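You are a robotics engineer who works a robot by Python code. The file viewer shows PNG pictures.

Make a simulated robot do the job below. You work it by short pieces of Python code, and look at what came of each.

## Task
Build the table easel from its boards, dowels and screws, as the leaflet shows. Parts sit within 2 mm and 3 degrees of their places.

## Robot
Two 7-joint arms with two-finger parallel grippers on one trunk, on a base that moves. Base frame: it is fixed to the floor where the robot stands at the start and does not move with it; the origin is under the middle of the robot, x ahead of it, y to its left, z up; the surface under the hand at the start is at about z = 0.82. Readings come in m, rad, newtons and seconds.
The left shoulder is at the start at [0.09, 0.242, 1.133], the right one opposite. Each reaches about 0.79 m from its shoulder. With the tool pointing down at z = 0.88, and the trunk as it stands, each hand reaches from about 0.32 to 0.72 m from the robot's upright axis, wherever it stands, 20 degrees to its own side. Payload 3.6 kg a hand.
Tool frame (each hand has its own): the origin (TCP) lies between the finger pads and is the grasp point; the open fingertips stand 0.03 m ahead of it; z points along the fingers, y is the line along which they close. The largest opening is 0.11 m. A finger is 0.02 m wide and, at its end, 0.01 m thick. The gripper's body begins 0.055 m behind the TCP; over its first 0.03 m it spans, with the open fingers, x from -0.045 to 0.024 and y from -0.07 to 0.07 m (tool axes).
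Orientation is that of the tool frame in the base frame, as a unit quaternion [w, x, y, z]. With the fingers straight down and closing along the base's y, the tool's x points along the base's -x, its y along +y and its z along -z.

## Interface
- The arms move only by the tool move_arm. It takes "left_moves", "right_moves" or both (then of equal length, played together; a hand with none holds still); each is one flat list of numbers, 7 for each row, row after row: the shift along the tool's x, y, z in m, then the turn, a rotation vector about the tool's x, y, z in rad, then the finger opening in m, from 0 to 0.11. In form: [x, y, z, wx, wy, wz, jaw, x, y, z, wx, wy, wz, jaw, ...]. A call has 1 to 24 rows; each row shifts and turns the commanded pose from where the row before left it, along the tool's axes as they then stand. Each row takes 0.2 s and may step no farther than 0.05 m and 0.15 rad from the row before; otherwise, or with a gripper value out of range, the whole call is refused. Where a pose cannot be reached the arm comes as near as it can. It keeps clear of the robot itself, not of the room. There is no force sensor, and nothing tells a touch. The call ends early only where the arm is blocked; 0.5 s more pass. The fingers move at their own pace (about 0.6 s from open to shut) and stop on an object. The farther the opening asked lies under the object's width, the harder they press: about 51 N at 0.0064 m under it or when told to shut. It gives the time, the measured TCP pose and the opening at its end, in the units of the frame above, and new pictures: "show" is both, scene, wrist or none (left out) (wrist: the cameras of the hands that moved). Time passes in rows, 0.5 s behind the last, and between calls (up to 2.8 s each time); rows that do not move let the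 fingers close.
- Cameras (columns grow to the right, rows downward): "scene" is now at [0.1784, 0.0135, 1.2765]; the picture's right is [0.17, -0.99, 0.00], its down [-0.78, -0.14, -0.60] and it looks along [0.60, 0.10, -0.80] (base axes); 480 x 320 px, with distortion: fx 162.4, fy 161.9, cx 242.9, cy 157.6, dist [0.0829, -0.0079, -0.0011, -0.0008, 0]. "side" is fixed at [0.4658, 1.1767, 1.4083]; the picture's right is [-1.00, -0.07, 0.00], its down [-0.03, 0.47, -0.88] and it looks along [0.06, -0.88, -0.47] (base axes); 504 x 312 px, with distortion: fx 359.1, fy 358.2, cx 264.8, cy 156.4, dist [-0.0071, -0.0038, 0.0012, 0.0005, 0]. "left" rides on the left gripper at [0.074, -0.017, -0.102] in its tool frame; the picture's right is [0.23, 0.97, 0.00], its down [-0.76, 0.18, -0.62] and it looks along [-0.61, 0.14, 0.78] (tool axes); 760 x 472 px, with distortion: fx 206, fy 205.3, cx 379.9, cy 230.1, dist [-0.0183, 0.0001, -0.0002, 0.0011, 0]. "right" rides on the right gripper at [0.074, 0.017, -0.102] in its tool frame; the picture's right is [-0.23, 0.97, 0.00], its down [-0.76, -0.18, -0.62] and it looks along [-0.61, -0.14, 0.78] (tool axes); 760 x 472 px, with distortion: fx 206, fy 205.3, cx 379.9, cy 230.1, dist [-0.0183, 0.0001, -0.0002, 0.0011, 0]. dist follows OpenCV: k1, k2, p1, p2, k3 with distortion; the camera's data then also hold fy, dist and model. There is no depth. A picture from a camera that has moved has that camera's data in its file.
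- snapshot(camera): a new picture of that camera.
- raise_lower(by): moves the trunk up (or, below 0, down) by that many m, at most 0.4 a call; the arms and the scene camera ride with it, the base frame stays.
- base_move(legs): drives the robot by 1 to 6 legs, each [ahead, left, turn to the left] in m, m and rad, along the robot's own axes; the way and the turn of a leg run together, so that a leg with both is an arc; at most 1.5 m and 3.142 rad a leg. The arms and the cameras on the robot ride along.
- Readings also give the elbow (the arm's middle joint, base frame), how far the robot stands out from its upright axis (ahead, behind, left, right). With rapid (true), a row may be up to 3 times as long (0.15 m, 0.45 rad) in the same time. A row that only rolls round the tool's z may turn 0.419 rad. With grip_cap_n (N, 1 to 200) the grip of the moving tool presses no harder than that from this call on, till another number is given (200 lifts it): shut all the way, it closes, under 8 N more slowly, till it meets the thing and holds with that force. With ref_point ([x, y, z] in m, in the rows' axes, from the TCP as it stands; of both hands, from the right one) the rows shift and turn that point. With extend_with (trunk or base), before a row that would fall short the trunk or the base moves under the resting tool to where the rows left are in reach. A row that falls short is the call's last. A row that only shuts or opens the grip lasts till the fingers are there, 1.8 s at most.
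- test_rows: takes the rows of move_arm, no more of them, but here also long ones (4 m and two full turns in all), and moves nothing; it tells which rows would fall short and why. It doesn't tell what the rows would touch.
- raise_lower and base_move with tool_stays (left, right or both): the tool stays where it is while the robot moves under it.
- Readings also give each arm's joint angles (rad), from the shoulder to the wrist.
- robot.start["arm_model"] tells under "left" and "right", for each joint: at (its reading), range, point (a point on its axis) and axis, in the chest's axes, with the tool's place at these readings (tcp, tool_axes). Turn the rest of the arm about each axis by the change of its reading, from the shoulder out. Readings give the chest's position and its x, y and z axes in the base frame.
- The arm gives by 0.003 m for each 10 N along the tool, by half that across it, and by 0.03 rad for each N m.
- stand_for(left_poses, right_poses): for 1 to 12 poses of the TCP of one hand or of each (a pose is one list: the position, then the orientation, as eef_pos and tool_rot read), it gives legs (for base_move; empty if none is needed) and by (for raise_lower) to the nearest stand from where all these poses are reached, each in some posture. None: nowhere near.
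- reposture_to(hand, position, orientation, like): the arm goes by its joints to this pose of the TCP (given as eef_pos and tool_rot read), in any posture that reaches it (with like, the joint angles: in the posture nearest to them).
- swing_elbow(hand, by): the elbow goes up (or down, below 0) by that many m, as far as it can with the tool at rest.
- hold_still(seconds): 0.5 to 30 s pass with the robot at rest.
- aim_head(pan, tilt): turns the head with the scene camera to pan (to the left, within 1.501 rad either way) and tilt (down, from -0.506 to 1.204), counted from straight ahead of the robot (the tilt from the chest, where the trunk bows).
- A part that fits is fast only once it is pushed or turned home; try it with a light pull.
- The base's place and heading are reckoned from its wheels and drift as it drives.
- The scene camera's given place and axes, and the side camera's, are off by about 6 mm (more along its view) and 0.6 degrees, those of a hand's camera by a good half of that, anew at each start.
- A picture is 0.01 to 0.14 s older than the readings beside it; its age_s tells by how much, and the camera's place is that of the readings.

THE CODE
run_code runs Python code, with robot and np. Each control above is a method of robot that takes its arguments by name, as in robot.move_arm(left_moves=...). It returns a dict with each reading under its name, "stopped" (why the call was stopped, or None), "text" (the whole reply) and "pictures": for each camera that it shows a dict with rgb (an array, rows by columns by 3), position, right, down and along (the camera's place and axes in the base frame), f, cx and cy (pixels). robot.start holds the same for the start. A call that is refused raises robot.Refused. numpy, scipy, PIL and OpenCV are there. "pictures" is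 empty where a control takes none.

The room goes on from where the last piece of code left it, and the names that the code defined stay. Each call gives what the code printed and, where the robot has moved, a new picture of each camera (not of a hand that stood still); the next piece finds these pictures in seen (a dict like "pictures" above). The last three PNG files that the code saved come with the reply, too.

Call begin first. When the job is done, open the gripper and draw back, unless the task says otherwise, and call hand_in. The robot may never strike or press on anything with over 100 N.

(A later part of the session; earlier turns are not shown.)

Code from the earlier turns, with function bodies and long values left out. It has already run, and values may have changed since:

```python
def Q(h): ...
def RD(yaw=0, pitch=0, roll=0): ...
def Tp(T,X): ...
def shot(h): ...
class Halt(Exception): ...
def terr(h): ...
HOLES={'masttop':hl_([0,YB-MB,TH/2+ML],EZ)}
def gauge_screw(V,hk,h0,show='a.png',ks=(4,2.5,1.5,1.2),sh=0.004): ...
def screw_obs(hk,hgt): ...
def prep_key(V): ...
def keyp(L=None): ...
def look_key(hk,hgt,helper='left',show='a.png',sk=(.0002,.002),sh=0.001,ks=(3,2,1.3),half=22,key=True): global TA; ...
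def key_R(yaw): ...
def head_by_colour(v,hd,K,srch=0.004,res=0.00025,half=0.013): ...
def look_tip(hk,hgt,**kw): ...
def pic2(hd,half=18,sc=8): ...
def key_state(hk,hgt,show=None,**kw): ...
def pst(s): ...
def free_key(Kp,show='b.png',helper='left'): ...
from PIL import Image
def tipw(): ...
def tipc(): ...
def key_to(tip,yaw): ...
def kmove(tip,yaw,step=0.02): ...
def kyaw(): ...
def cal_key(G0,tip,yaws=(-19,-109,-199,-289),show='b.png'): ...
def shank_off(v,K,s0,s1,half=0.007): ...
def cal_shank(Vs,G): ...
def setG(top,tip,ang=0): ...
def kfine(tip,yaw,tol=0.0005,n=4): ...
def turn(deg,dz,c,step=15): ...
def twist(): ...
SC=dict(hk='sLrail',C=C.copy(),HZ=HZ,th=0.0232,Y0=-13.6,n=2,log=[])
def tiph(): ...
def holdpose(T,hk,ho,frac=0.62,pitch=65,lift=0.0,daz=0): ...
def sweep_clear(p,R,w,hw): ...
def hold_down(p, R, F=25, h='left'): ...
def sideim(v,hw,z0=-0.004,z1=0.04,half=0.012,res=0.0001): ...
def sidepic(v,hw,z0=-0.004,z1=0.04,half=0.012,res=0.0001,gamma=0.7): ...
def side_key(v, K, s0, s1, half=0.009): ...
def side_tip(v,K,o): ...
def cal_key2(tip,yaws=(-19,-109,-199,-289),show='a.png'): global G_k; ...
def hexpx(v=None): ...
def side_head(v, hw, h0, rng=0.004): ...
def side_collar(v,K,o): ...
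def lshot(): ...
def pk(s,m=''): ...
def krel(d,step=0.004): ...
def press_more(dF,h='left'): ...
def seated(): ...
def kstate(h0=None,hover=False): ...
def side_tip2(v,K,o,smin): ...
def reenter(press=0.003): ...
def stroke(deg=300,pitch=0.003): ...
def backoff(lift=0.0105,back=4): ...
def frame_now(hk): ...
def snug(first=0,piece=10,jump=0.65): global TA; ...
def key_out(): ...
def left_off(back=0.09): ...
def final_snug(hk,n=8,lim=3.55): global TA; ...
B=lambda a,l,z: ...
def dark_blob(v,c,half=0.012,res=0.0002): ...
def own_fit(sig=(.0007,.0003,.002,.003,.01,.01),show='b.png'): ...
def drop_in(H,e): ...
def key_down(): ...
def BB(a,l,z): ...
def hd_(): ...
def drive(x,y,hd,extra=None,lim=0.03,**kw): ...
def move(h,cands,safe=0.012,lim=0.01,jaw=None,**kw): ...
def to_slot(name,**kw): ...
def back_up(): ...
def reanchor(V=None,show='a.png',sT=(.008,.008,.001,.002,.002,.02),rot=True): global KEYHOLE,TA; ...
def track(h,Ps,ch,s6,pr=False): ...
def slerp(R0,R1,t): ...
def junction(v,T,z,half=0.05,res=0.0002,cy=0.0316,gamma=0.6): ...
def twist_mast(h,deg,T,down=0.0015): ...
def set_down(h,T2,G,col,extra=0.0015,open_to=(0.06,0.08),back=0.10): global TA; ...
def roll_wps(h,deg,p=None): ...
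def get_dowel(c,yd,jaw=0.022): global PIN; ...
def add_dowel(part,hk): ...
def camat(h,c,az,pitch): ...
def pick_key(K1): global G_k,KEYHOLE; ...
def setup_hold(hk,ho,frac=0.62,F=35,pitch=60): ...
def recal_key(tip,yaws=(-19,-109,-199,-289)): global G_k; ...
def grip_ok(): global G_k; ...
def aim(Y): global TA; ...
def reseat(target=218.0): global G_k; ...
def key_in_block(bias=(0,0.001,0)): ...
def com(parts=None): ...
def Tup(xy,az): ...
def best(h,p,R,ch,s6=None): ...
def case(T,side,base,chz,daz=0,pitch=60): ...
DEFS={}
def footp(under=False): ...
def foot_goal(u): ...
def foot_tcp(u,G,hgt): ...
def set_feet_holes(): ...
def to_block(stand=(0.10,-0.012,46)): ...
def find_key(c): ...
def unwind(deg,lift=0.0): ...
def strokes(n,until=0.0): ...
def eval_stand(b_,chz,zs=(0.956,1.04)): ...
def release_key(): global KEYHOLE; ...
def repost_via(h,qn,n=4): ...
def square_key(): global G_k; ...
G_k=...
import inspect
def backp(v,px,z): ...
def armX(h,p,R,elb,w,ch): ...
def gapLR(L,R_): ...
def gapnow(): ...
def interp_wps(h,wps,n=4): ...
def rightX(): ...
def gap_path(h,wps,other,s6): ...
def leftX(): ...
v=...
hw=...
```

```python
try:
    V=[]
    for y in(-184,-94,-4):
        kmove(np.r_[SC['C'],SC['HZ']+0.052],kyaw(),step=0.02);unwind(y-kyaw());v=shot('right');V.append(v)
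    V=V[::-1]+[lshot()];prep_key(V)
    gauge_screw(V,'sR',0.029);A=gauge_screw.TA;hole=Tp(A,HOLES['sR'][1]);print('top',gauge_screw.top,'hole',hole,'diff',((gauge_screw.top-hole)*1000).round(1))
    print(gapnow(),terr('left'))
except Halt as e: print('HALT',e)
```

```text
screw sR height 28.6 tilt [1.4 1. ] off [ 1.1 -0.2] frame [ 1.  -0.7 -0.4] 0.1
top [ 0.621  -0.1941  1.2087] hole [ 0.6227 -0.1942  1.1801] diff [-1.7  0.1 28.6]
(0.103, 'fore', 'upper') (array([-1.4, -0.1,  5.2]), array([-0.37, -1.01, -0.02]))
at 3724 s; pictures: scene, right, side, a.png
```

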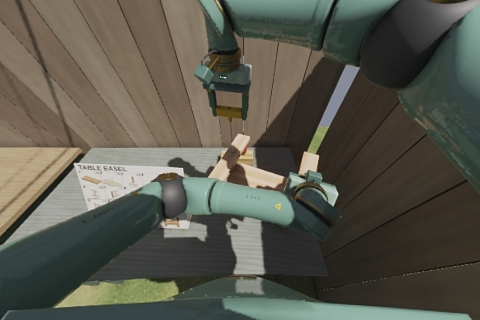

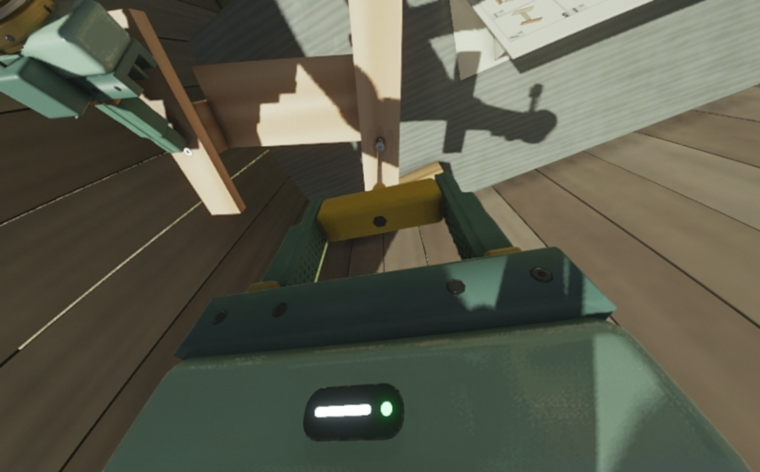

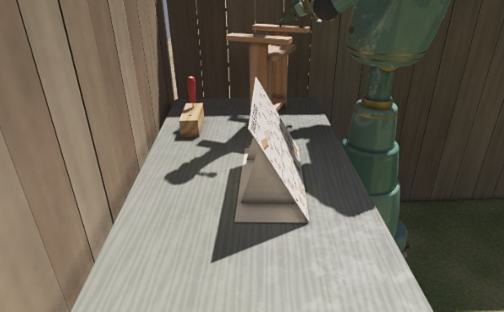

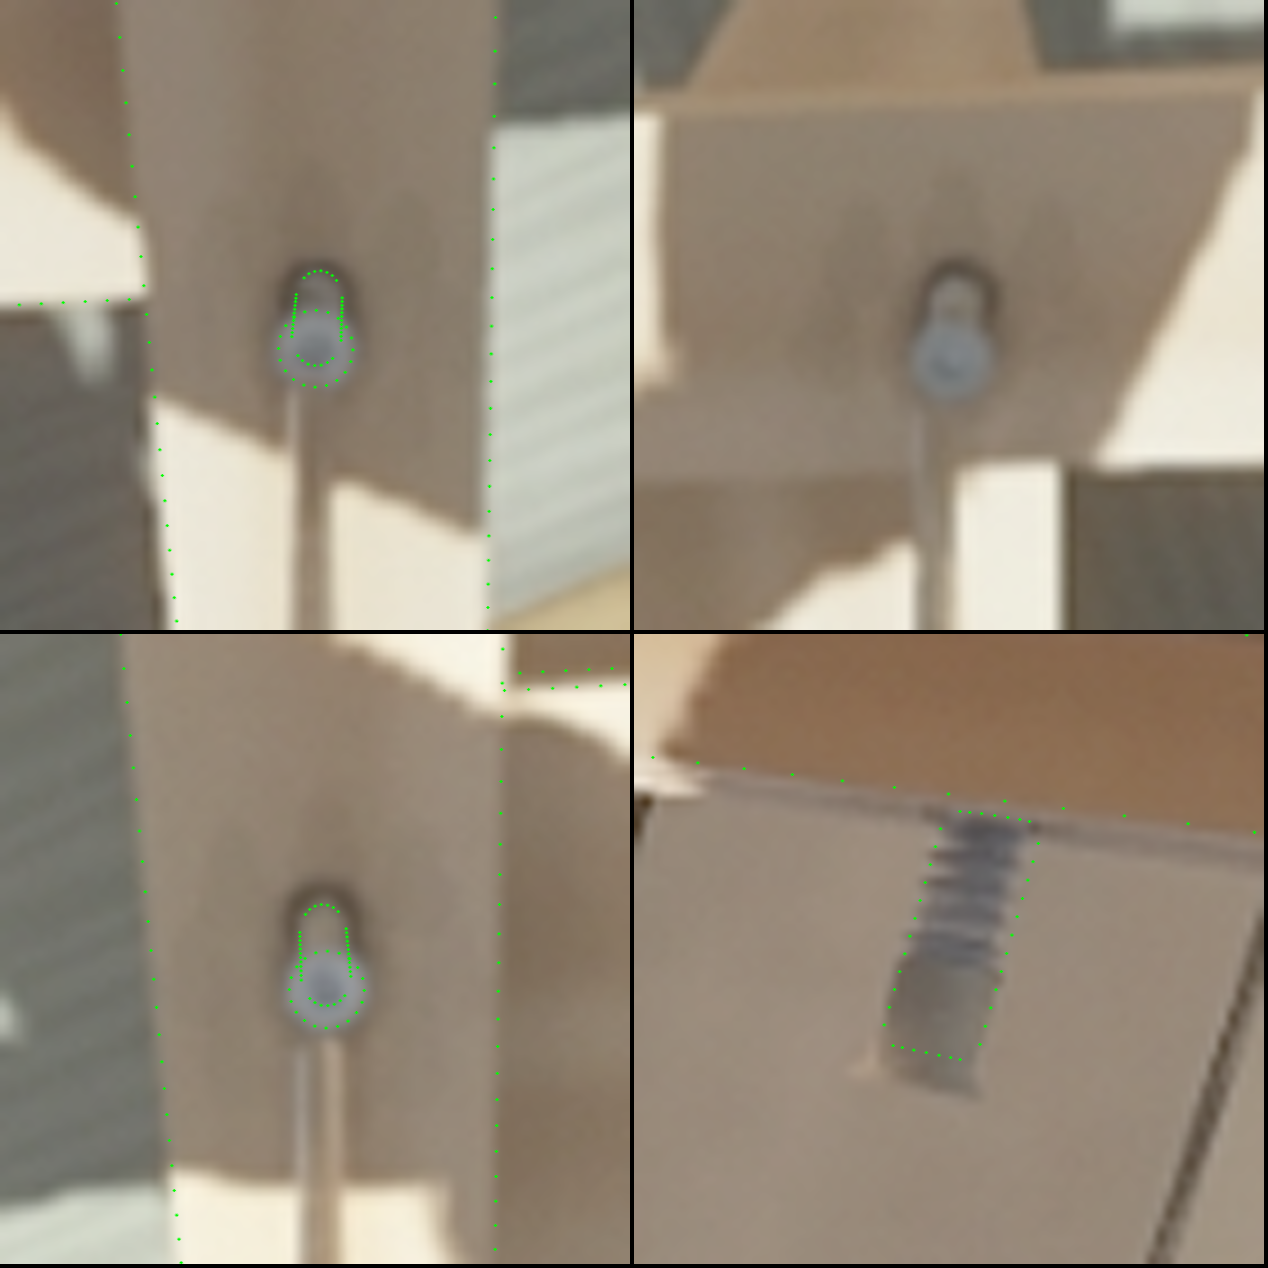

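```python
try:
    SC['off']=np.array([-0.0017,0.0]);SC['C']=hole[:2]+SC['off'];SC['b3']=np.array([0.0015,-0.0004,0.0])
    kmove(np.r_[SC['C'],SC['HZ']+0.036]+SC['b3'],-2,step=0.01)
    stroke(240)
    print(gapnow(),terr('left'),Q('right'))
except Halt as e: print('HALT',e)
```

```text
stroke 1 tries 0/1/1 deg 240 from 29.2 frame [ 622.4 -195. ] -14.66 b [ 1.3  0.5 -0.3] | head 27.1 c 0.6 depth 3.5 du -0.9 lag [ 0.2 -1.2  3.3] twist 0.41
(0.073, 'fore', 'upper') (array([-2.3, -0.4,  5.3]), array([-0.4 , -1.06, -0.11])) [ 1.625 -0.058 -1.426  0.986 -2.349  2.114  1.88 ]
at 3732 s; pictures: scene, right, side, a.png
```

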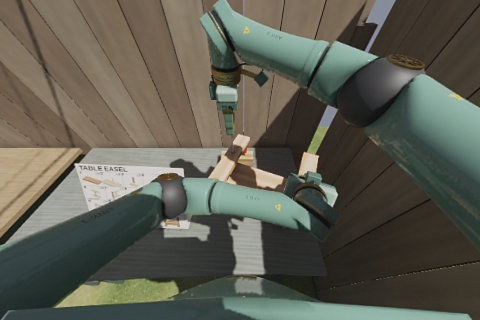

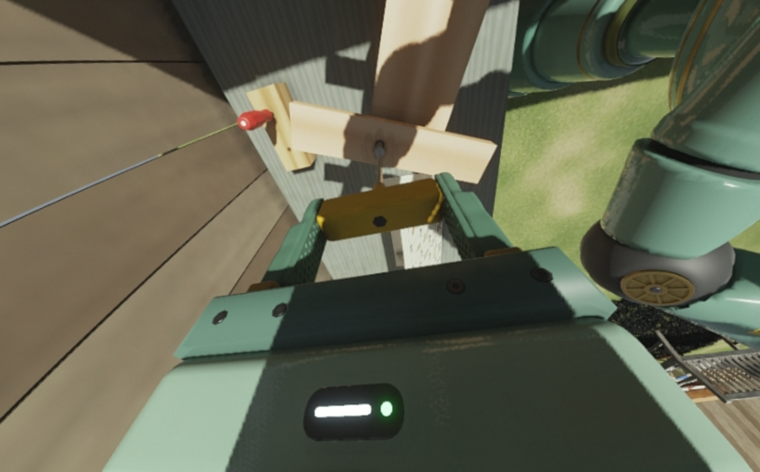

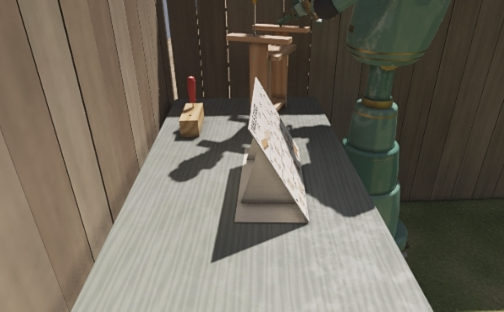

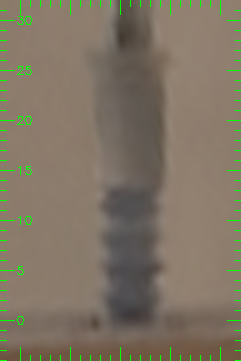

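```python
try:
    SC['C']=SC['C']-SC['off']+np.array([-0.0002,-0.0002]);SC['off']=np.array([-0.0002,-0.0002])
    strokes(3)
    print(gapnow(),terr('left'),Q('right'))
except Halt as e: print('HALT',e)
```

```text
KEY SLID 4.1 mm [379.3467 217.8133]
stroke 2 tries 0/0/0 deg 300 from 27.3 frame [ 623.6 -194.3] -14.76 b [ 1.1  1.1 -0.6] | head 24.7 c -0.2 depth 3.4 du -0.6 lag [-0.8 -1.5  3.3] twist 0.57
stroke 3 tries 0/0/3 deg 254 from 25.0 frame [ 622.8 -194.4] -14.70 b [ 1.3  0.8 -0. ] | head 22.7 c -0.2 depth 3.2 du -0.1 lag [-1.7  0.4  2. ] twist 0.74
stroke 4 tries 0/0/0 deg 300 from 22.5 frame [ 623.  -193.9] -14.65 b [ 1.9  0.8 -0.6] | head 19.9 c 0.2 depth 3.2 du 0.3 lag [-1.6 -0.5  2.9] twist 0.93
(0.063, 'fore', 'upper') (array([-2.1, -0. ,  4.7]), array([-0.35, -1.11, -0.08])) [ 1.566 -0.079 -1.311  0.962 -2.531  2.218  2.815]
at 3772 s; pictures: scene, right, side, a.png
```

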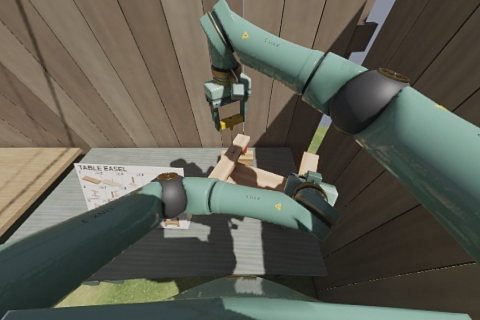

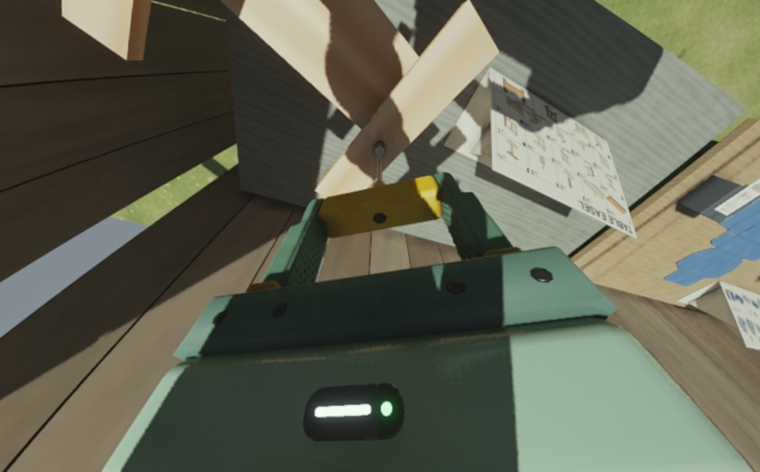

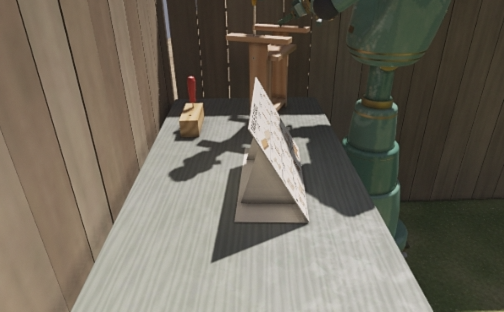

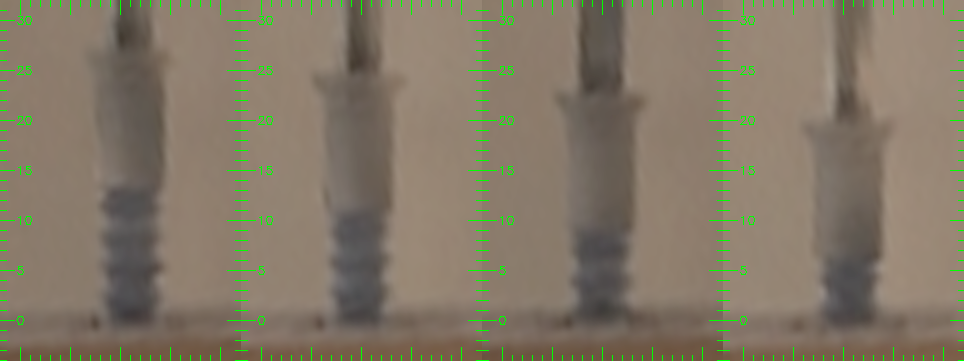

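```python
try:
    strokes(2)
    backoff();press_more(16)
    for i in range(3): lshot()
    strokes(2)
    print(gapnow(),terr('left'),Q('right'),G_k[2,3])
except Halt as e: print('HALT',e)
```

```text
stroke 5 tries 0/0/0 deg 300 from 20.2 frame [ 624.  -194.7] -14.81 b [1.9 0.6 0. ] | head 17.6 c 0.4 depth 2.3 du -0.7 lag [-1.2  0.1  1.4] twist 0.93
stroke 6 tries 0/0/0 deg 300 from 17.4 frame [ 623.6 -194.8] -15.01 b [ 1.9  0.9 -1.2] | head 15.2 c 0.2 depth 3.3 du -0.7 lag [-1.1 -1.8  3.9] twist 1.24
  left lag [-2.3  0.2  8.6]
stroke 7 tries 0/0/0 deg 300 from 15.3 frame [ 623.8 -195. ] -14.97 b [ 2.2  0.7 -1.4] | head 12.7 c 0.2 depth 3.0 du -1.1 lag [-1.3 -0.7  4.2] twist 1.52
stroke 8 tries 0/1/0 deg 300 from 12.8 frame [ 626.3 -196. ] -15.32 b [ 2.3  0.9 -2. ] | head 10.7 c -0.4 depth 3.7 du 0.3 lag [-2.2 -1.3  4.2] twist 1.51
(0.066, 'fore', 'upper') (array([-2.2, -0.3,  8.5]), array([-0.57, -1.46, -0.03])) [ 1.581 -0.065 -1.382  0.956 -2.419  2.135  2.501] 0.00804851997279708
at 3824 s; pictures: scene, right, side, a.png
```

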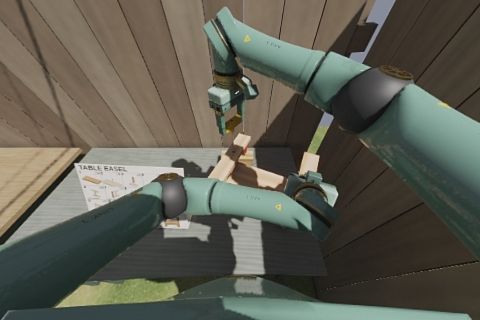

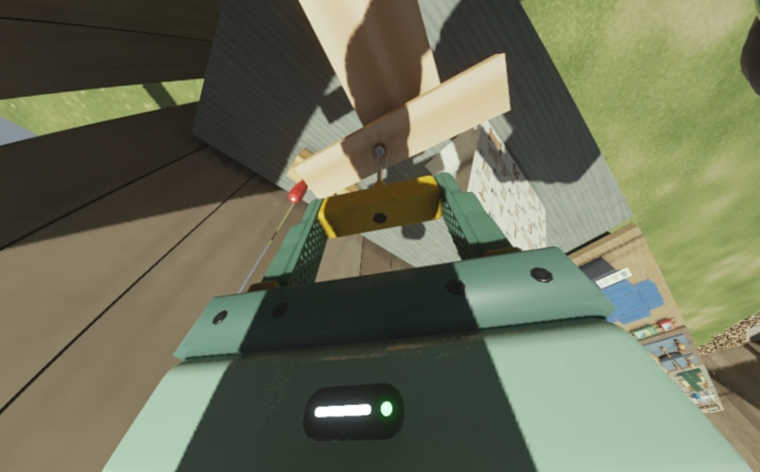

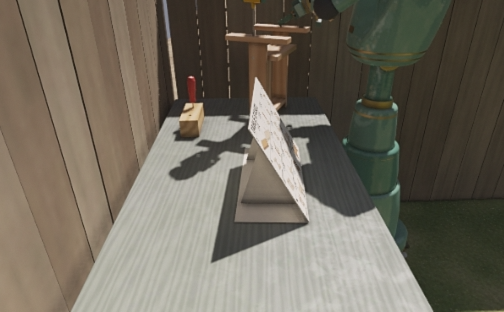

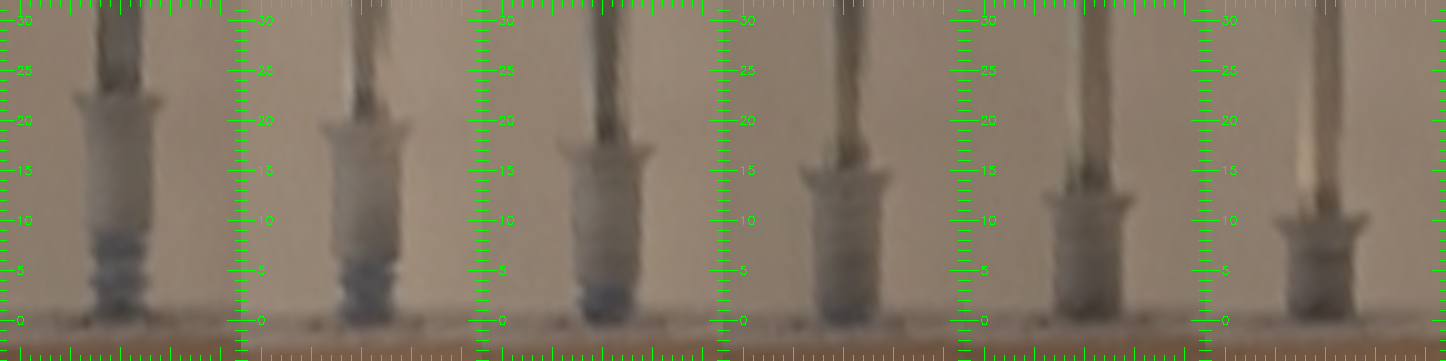

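```python
try:
    strokes(3,until=0.0045)
    print(gapnow(),terr('left'),Q('right'),G_k[2,3],SC['hg'])
except Halt as e: print('HALT',e)
```

```text
stroke 9 tries 0/0/0 deg 300 from 10.7 frame [ 626.5 -195.3] -15.44 b [ 2.4  0.3 -1.8] | head 8.2 c 0.8 depth 3.4 du 0.0 lag [-1.4  0.1  3.6] twist 1.54
stroke 10 tries 0/1/1 deg 255 from 8.1 frame [ 627.1 -196.7] -15.87 b [ 2.9  0.2 -2.3] | head 5.8 c 2.8 depth 3.2 du -0.2 lag [-0.1 -0.2  5. ] twist 1.87
stroke 11 tries 0/1/0 deg 300 from 5.8 frame [ 629.5 -197.1] -16.42 b [ 3.4  0.5 -3. ] | head 3.3 c 0.7 depth 2.9 du -1.1 lag [-2.4 -0.4  5.7] twist 2.14
(0.058, 'fore', 'upper') (array([-2.3, -0.3,  8.1]), array([-0.58, -1.46, -0.04])) [ 1.545 -0.07  -1.332  0.946 -2.501  2.162  2.803] 0.00804851997279708 0.0032583346662236634
at 3862 s; pictures: scene, right, side, a.png
```

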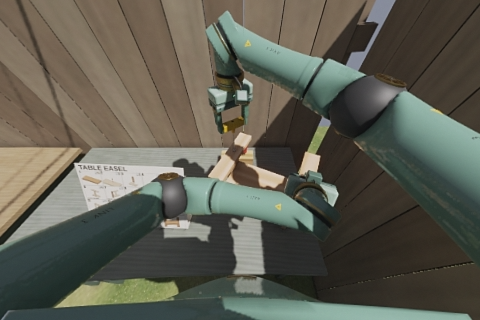

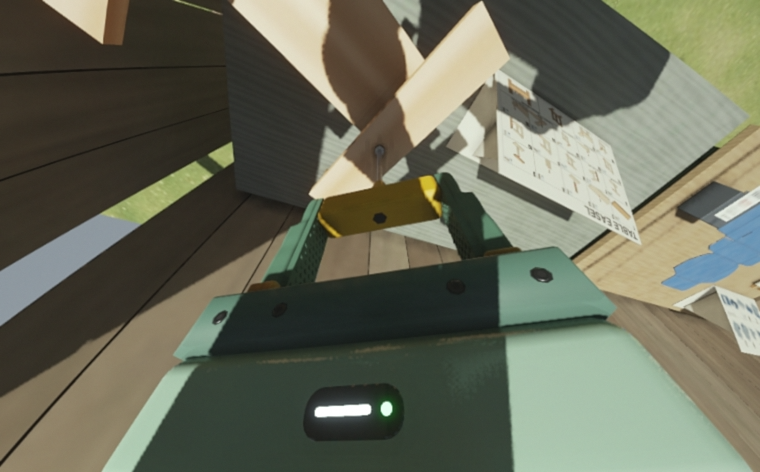

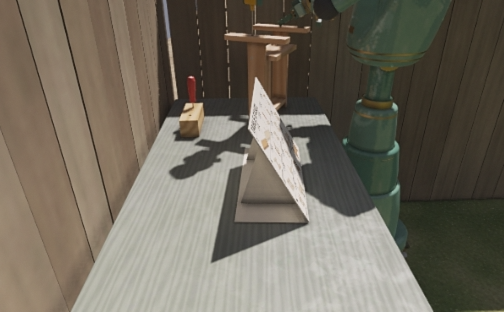

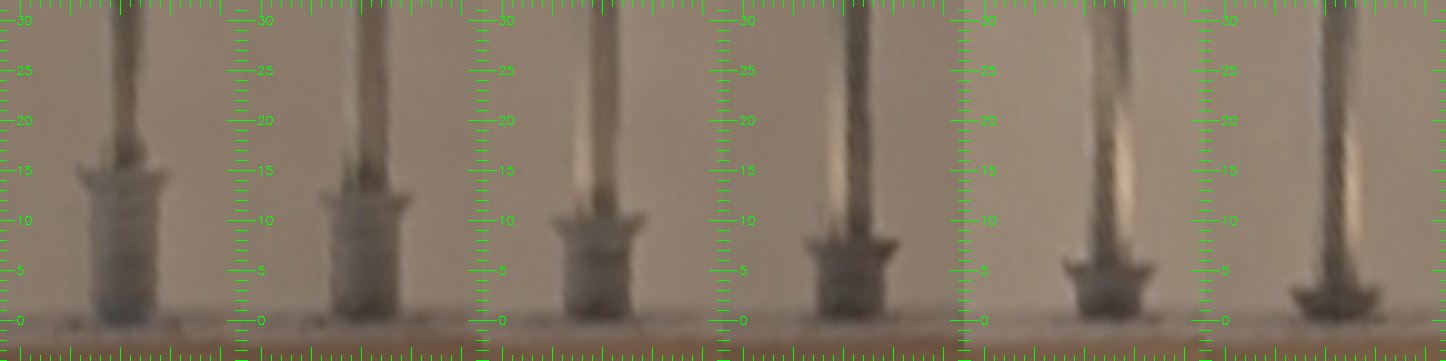

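```python
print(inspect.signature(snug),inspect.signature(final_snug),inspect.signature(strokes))
try:
    backoff();press_more(8)
    for i in range(3): lshot()
    TA,y=frame_now('sR');SC['C']=Tp(TA,HOLES['sR'][1])[:2]+SC['off'];print(y,SC['C'])
    import re
    src=DEFS['snug'][-1][1];print(src)
except Halt as e: print('HALT',e)
```

```text
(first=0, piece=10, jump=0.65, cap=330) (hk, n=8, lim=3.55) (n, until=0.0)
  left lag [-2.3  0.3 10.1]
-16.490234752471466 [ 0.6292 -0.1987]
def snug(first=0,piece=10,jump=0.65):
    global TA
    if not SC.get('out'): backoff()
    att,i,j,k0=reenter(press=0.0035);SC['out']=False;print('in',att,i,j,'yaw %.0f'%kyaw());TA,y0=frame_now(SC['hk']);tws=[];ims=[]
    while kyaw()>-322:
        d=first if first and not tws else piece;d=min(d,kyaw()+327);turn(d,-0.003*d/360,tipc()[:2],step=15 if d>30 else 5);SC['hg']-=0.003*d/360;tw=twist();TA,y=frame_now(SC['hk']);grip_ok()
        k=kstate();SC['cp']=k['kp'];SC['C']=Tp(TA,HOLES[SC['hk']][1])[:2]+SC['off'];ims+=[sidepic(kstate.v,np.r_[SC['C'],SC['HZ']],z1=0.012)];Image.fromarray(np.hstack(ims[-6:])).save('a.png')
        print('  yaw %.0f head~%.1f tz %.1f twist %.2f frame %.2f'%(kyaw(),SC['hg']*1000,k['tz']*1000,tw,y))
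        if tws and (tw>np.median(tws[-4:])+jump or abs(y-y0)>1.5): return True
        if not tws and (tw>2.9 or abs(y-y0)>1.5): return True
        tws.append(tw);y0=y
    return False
at 3869 s; pictures: scene, right, side
```

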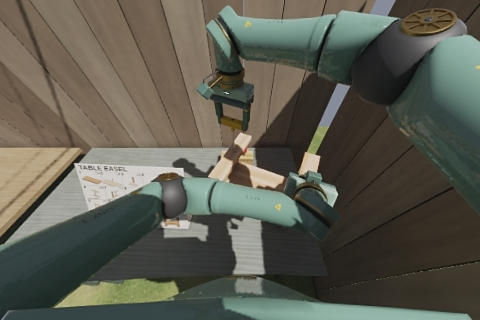

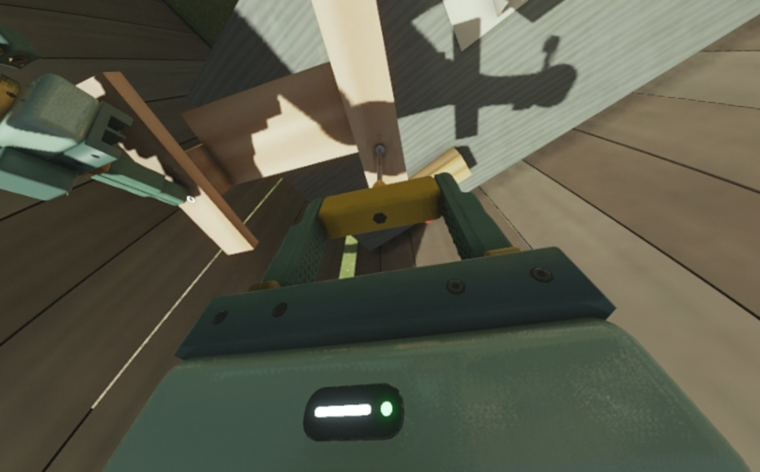

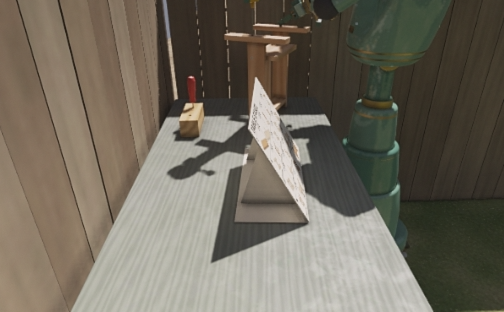

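```python
try:
    done=snug(150,12,cap=260);print(done,SC['hg'],gapnow())
except Halt as e: print('HALT',e)
```

```text
in 0 0 1 yaw -36
  yaw -186 head~2.0 tz -1.3 twist 2.46 frame -16.40
  yaw -198 head~1.9 tz -1.1 twist 2.12 frame -16.39
  yaw -210 head~1.8 tz -1.1 twist 2.32 frame -16.39
  yaw -222 head~1.7 tz -1.4 twist 2.18 frame -16.38
  yaw -234 head~1.6 tz -1.3 twist 2.65 frame -16.46
  yaw -246 head~1.5 tz -1.3 twist 2.51 frame -16.48
  yaw -258 head~1.4 tz -1.7 twist 2.33 frame -16.48
  yaw -270 head~1.3 tz -1.8 twist 2.37 frame -16.53
  yaw -282 head~1.2 tz -1.8 twist 2.57 frame -16.60
  yaw -294 head~1.1 tz -1.8 twist 2.35 frame -16.55
  yaw -306 head~1.0 tz -2.0 twist 2.54 frame -16.60
False 0.001008334666223663 (0.062, 'fore', 'upper')
at 3885 s; pictures: scene, right, side, a.png
```

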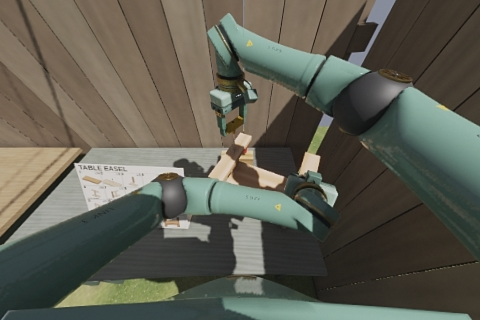

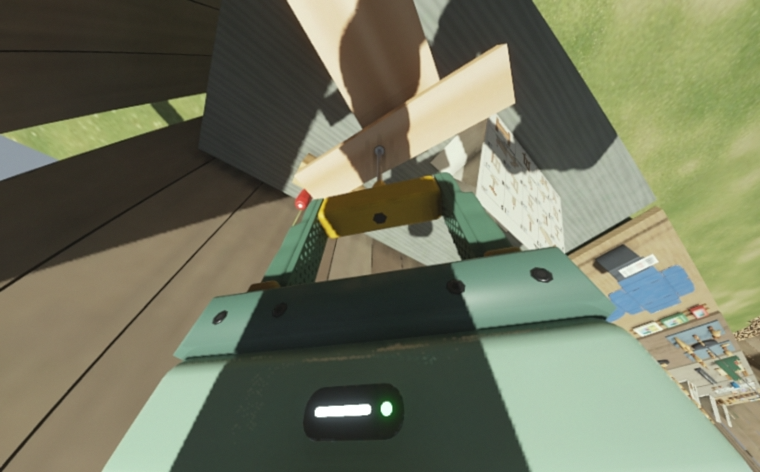

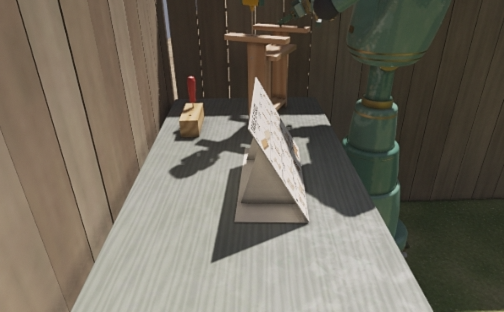

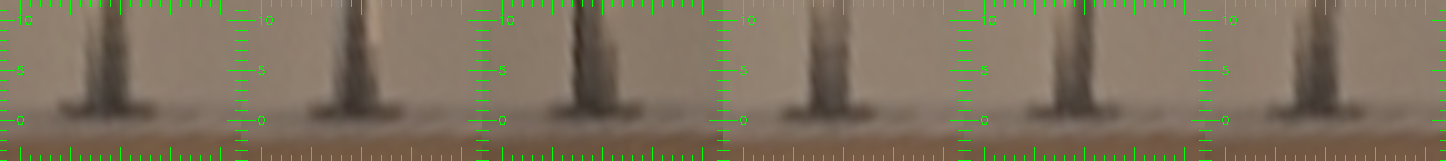

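```python
try:
    done=snug(0,8,cap=160);print(done,SC['hg'],gapnow(),terr('right'))
except Halt as e: print('HALT',e)
```

```text
in 0 0 0 yaw -1
  yaw -9 head~0.9 tz -1.9 twist 2.64 frame -16.56
  yaw -17 head~0.9 tz -2.3 twist 2.25 frame -16.54
  yaw -25 head~0.8 tz -2.2 twist 2.46 frame -16.60
  yaw -33 head~0.7 tz -2.3 twist 2.47 frame -16.71
  yaw -41 head~0.7 tz -2.4 twist 2.38 frame -16.60
  yaw -49 head~0.6 tz -2.4 twist 2.66 frame -16.62
  yaw -57 head~0.5 tz -2.3 twist 2.48 frame -16.59
  yaw -65 head~0.5 tz -2.6 twist 2.28 frame -16.70
  yaw -73 head~0.4 tz -2.5 twist 2.31 frame -16.61
  yaw -81 head~0.3 tz -2.7 twist 2.49 frame -16.65
  yaw -89 head~0.3 tz -2.5 twist 2.49 frame -16.66
  yaw -97 head~0.2 tz -3.0 twist 2.43 frame -16.61
  yaw -105 head~0.1 tz -2.9 twist 2.12 frame -16.83
  yaw -113 head~0.1 tz -3.1 twist 2.29 frame -16.73
  yaw -121 head~0.0 tz -2.9 twist 2.56 frame -16.73
  yaw -129 head~-0.1 tz -2.9 twist 2.92 frame -16.70
  yaw -137 head~-0.1 tz -2.7 twist 3.81 frame -16.65
True -0.0001249986671096706 (0.087, 'fore', 'upper') (array([-3.5, -0.8,  7.1]), array([ 0.26, -0.76,  3.81]))
at 3906 s; pictures: scene, right, side, a.png
```

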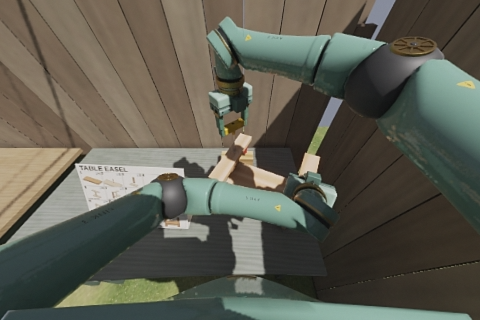

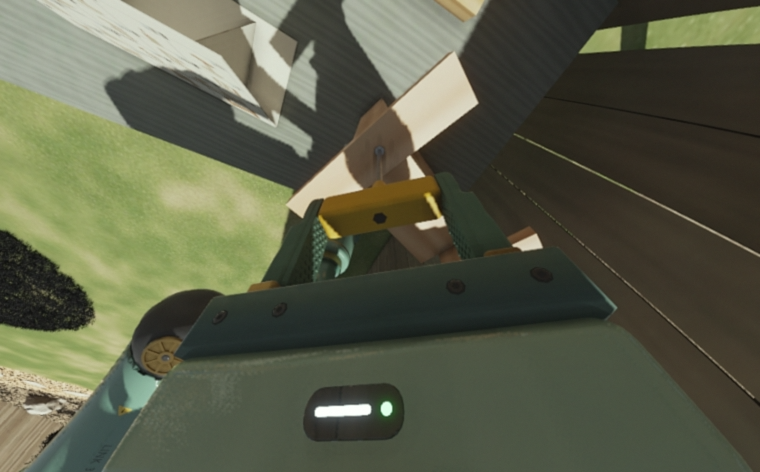

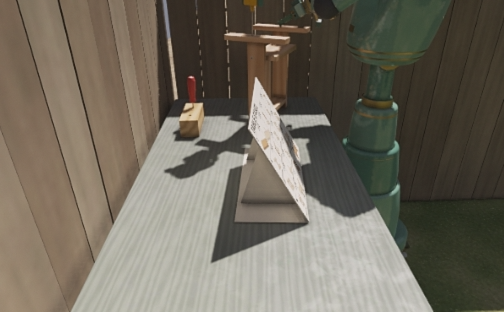

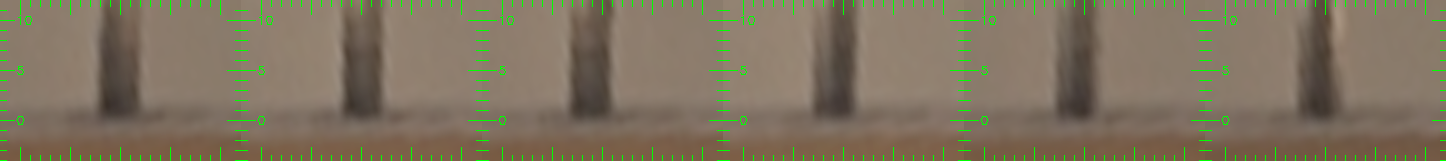

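View /workdir/runs/start0/leaflet.png

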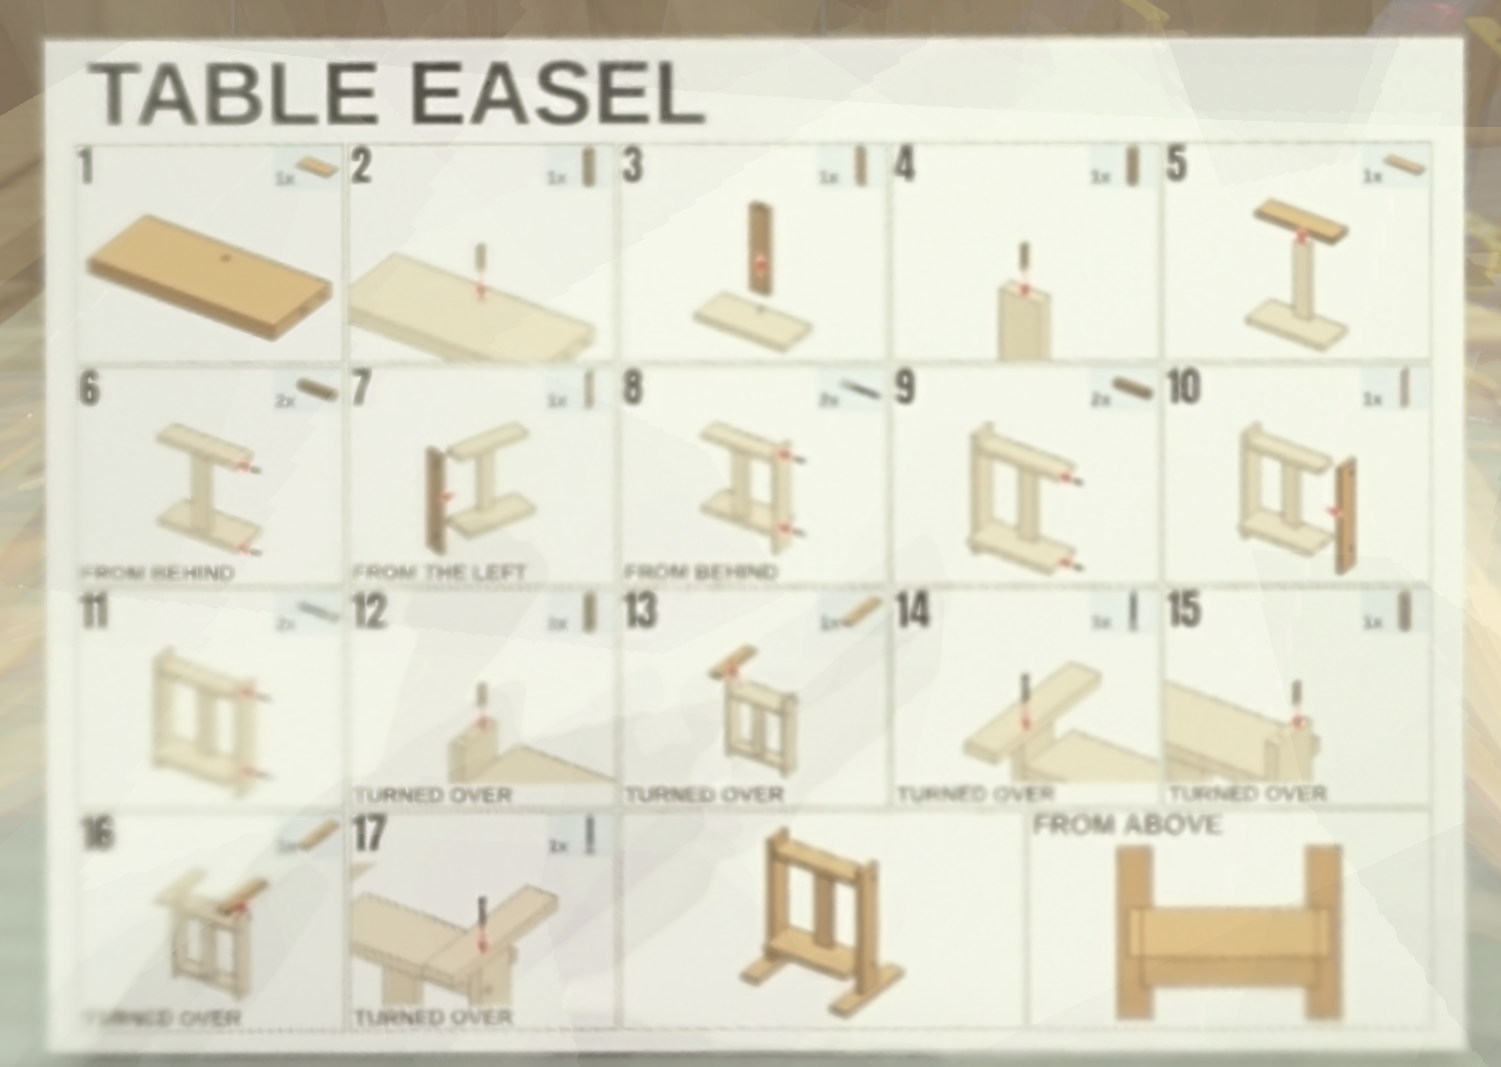

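```python
try:
    key_out();print(tipw(),hexpx(),G_k[2,3])
    left_off(0.03);screw_obs('sR',0)
    V=[shot('right'),shot('left')];prep_key(V);reanchor(V)
    hw=Tp(TA,HOLES['sR'][1]);Image.fromarray(sidepic(V[1],hw,z0=-0.01,z1=0.02,res=0.00008)).save('b.png');print(gapnow())
except Halt as e: print('HALT',e)
```

```text
[ 0.6304 -0.1993  1.2092] [379.3333 217.92  ] 0.00804851997279708
left at [ 0.4918 -0.4304  1.2259] [ 0.925 -0.176 -1.573  1.785  0.637 -2.004  2.   ] elb [0.3666, -0.1093, 1.2803] clear 0.104 asm w 0.0
 fit: pts [(274, 343), (359, 382)] med px 0.19
  frame [-1.5 -1.6  0.3] [-0.05 -0.05  0.11] sd [0.3 0.3 0.3]
  shift [-1.4 -1.6  0. ] turn 0.11
(0.074, 'fore', 'upper')
at 3912 s; pictures: scene, right, left, side, a.png, b.png
```

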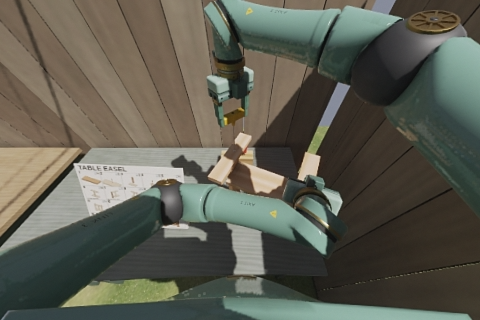

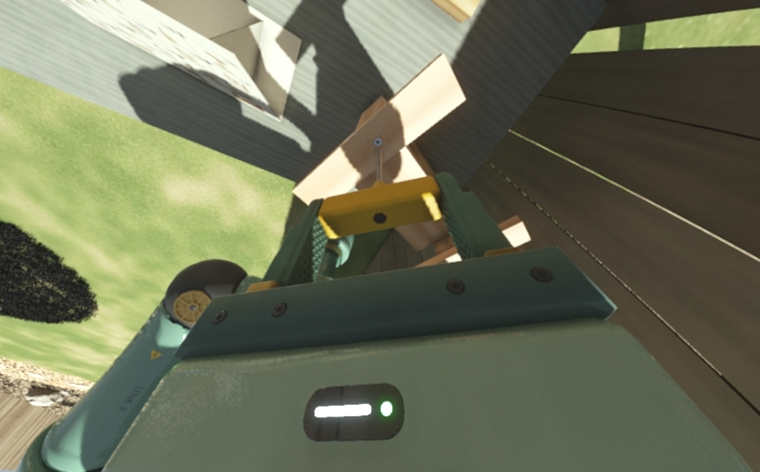

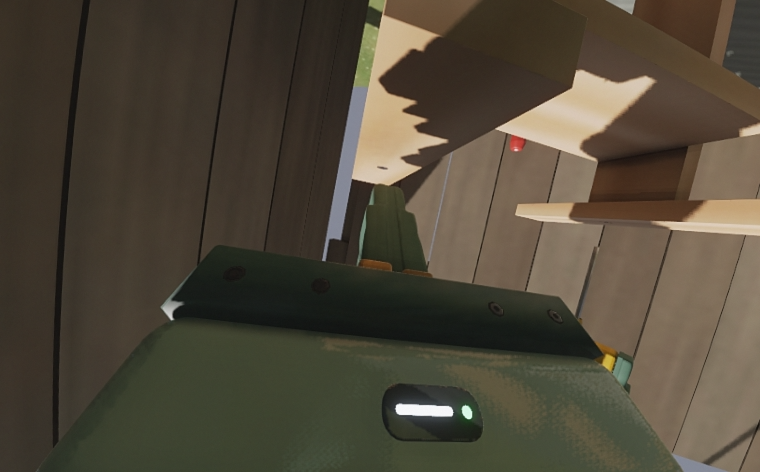

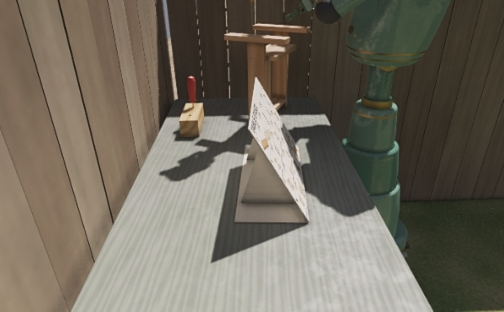

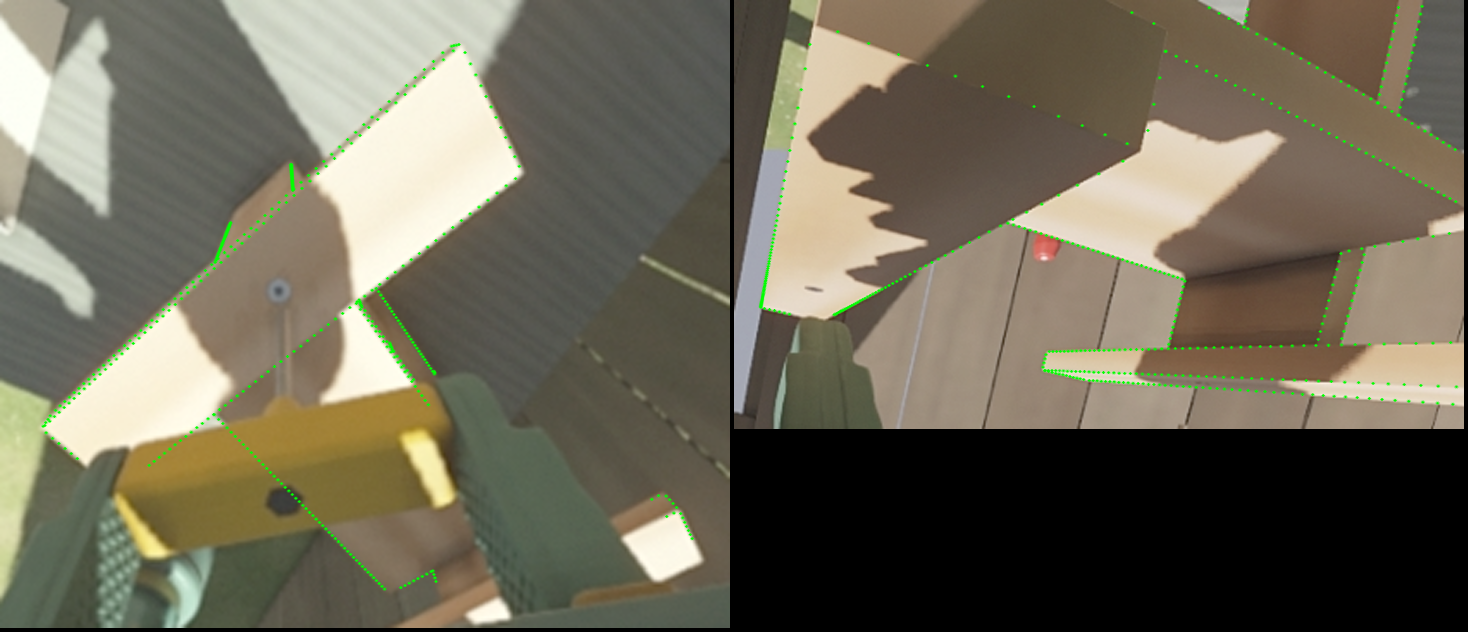

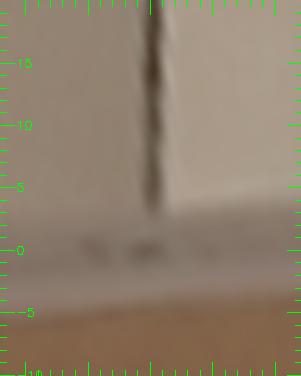

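```python
import linecache
try:
    krel([0,0,0.06],0.02);unwind(-92-kyaw())
    wr=[key_to([0.62,-0.32,1.29],-92),key_to([0.62,-0.43,1.296],-92)]
    move('right',[wr],safe=0.02,lim=0.02);print(gapnow(),grip_ok())
    wl=[(np.array([0.49,-0.40,1.26]),RD(-15,56)),(np.array([0.53,-0.30,1.30]),RD(-20,56)),(np.array([0.57,-0.17,1.38]),RD(-25,56)),(np.array([0.574,-0.096,1.49]),RD(-28,50))]
    move('left',[wl],safe=0.015,lim=0.015);print(gapnow())
except Halt as e: print('HALT',e)
hits=[k for k in linecache.cache if k.startswith('code') and any(s in ''.join(linecache.cache[k][2]) for s in('release_key(','pick_key(','61)'))]
print(sorted(hits,key=lambda s:int(s[4:])))
```

```text
ok, clearance 0.09
right at [ 0.6195 -0.4317  1.4333] [ 2.047  0.625 -1.765  1.525 -1.894  2.065 -1.21 ] elb [0.443, -0.6634, 1.582] clear 0.079 fenceR w 0.0748
(0.133, 'fore', 'upper') True
ok, clearance 0.053
left at [ 0.5758 -0.0966  1.4895] [ 1.503  0.824 -0.958  2.053  1.791 -1.614  1.047] elb [0.3169, 0.1847, 1.4652] clear 0.385 asm w 0.0
(0.19, 'hand', 'hand')
['code25', 'code316', 'code389', 'code390', 'code409', 'code433', 'code435', 'code467']
at 3924 s; pictures: scene, right, left, side
```

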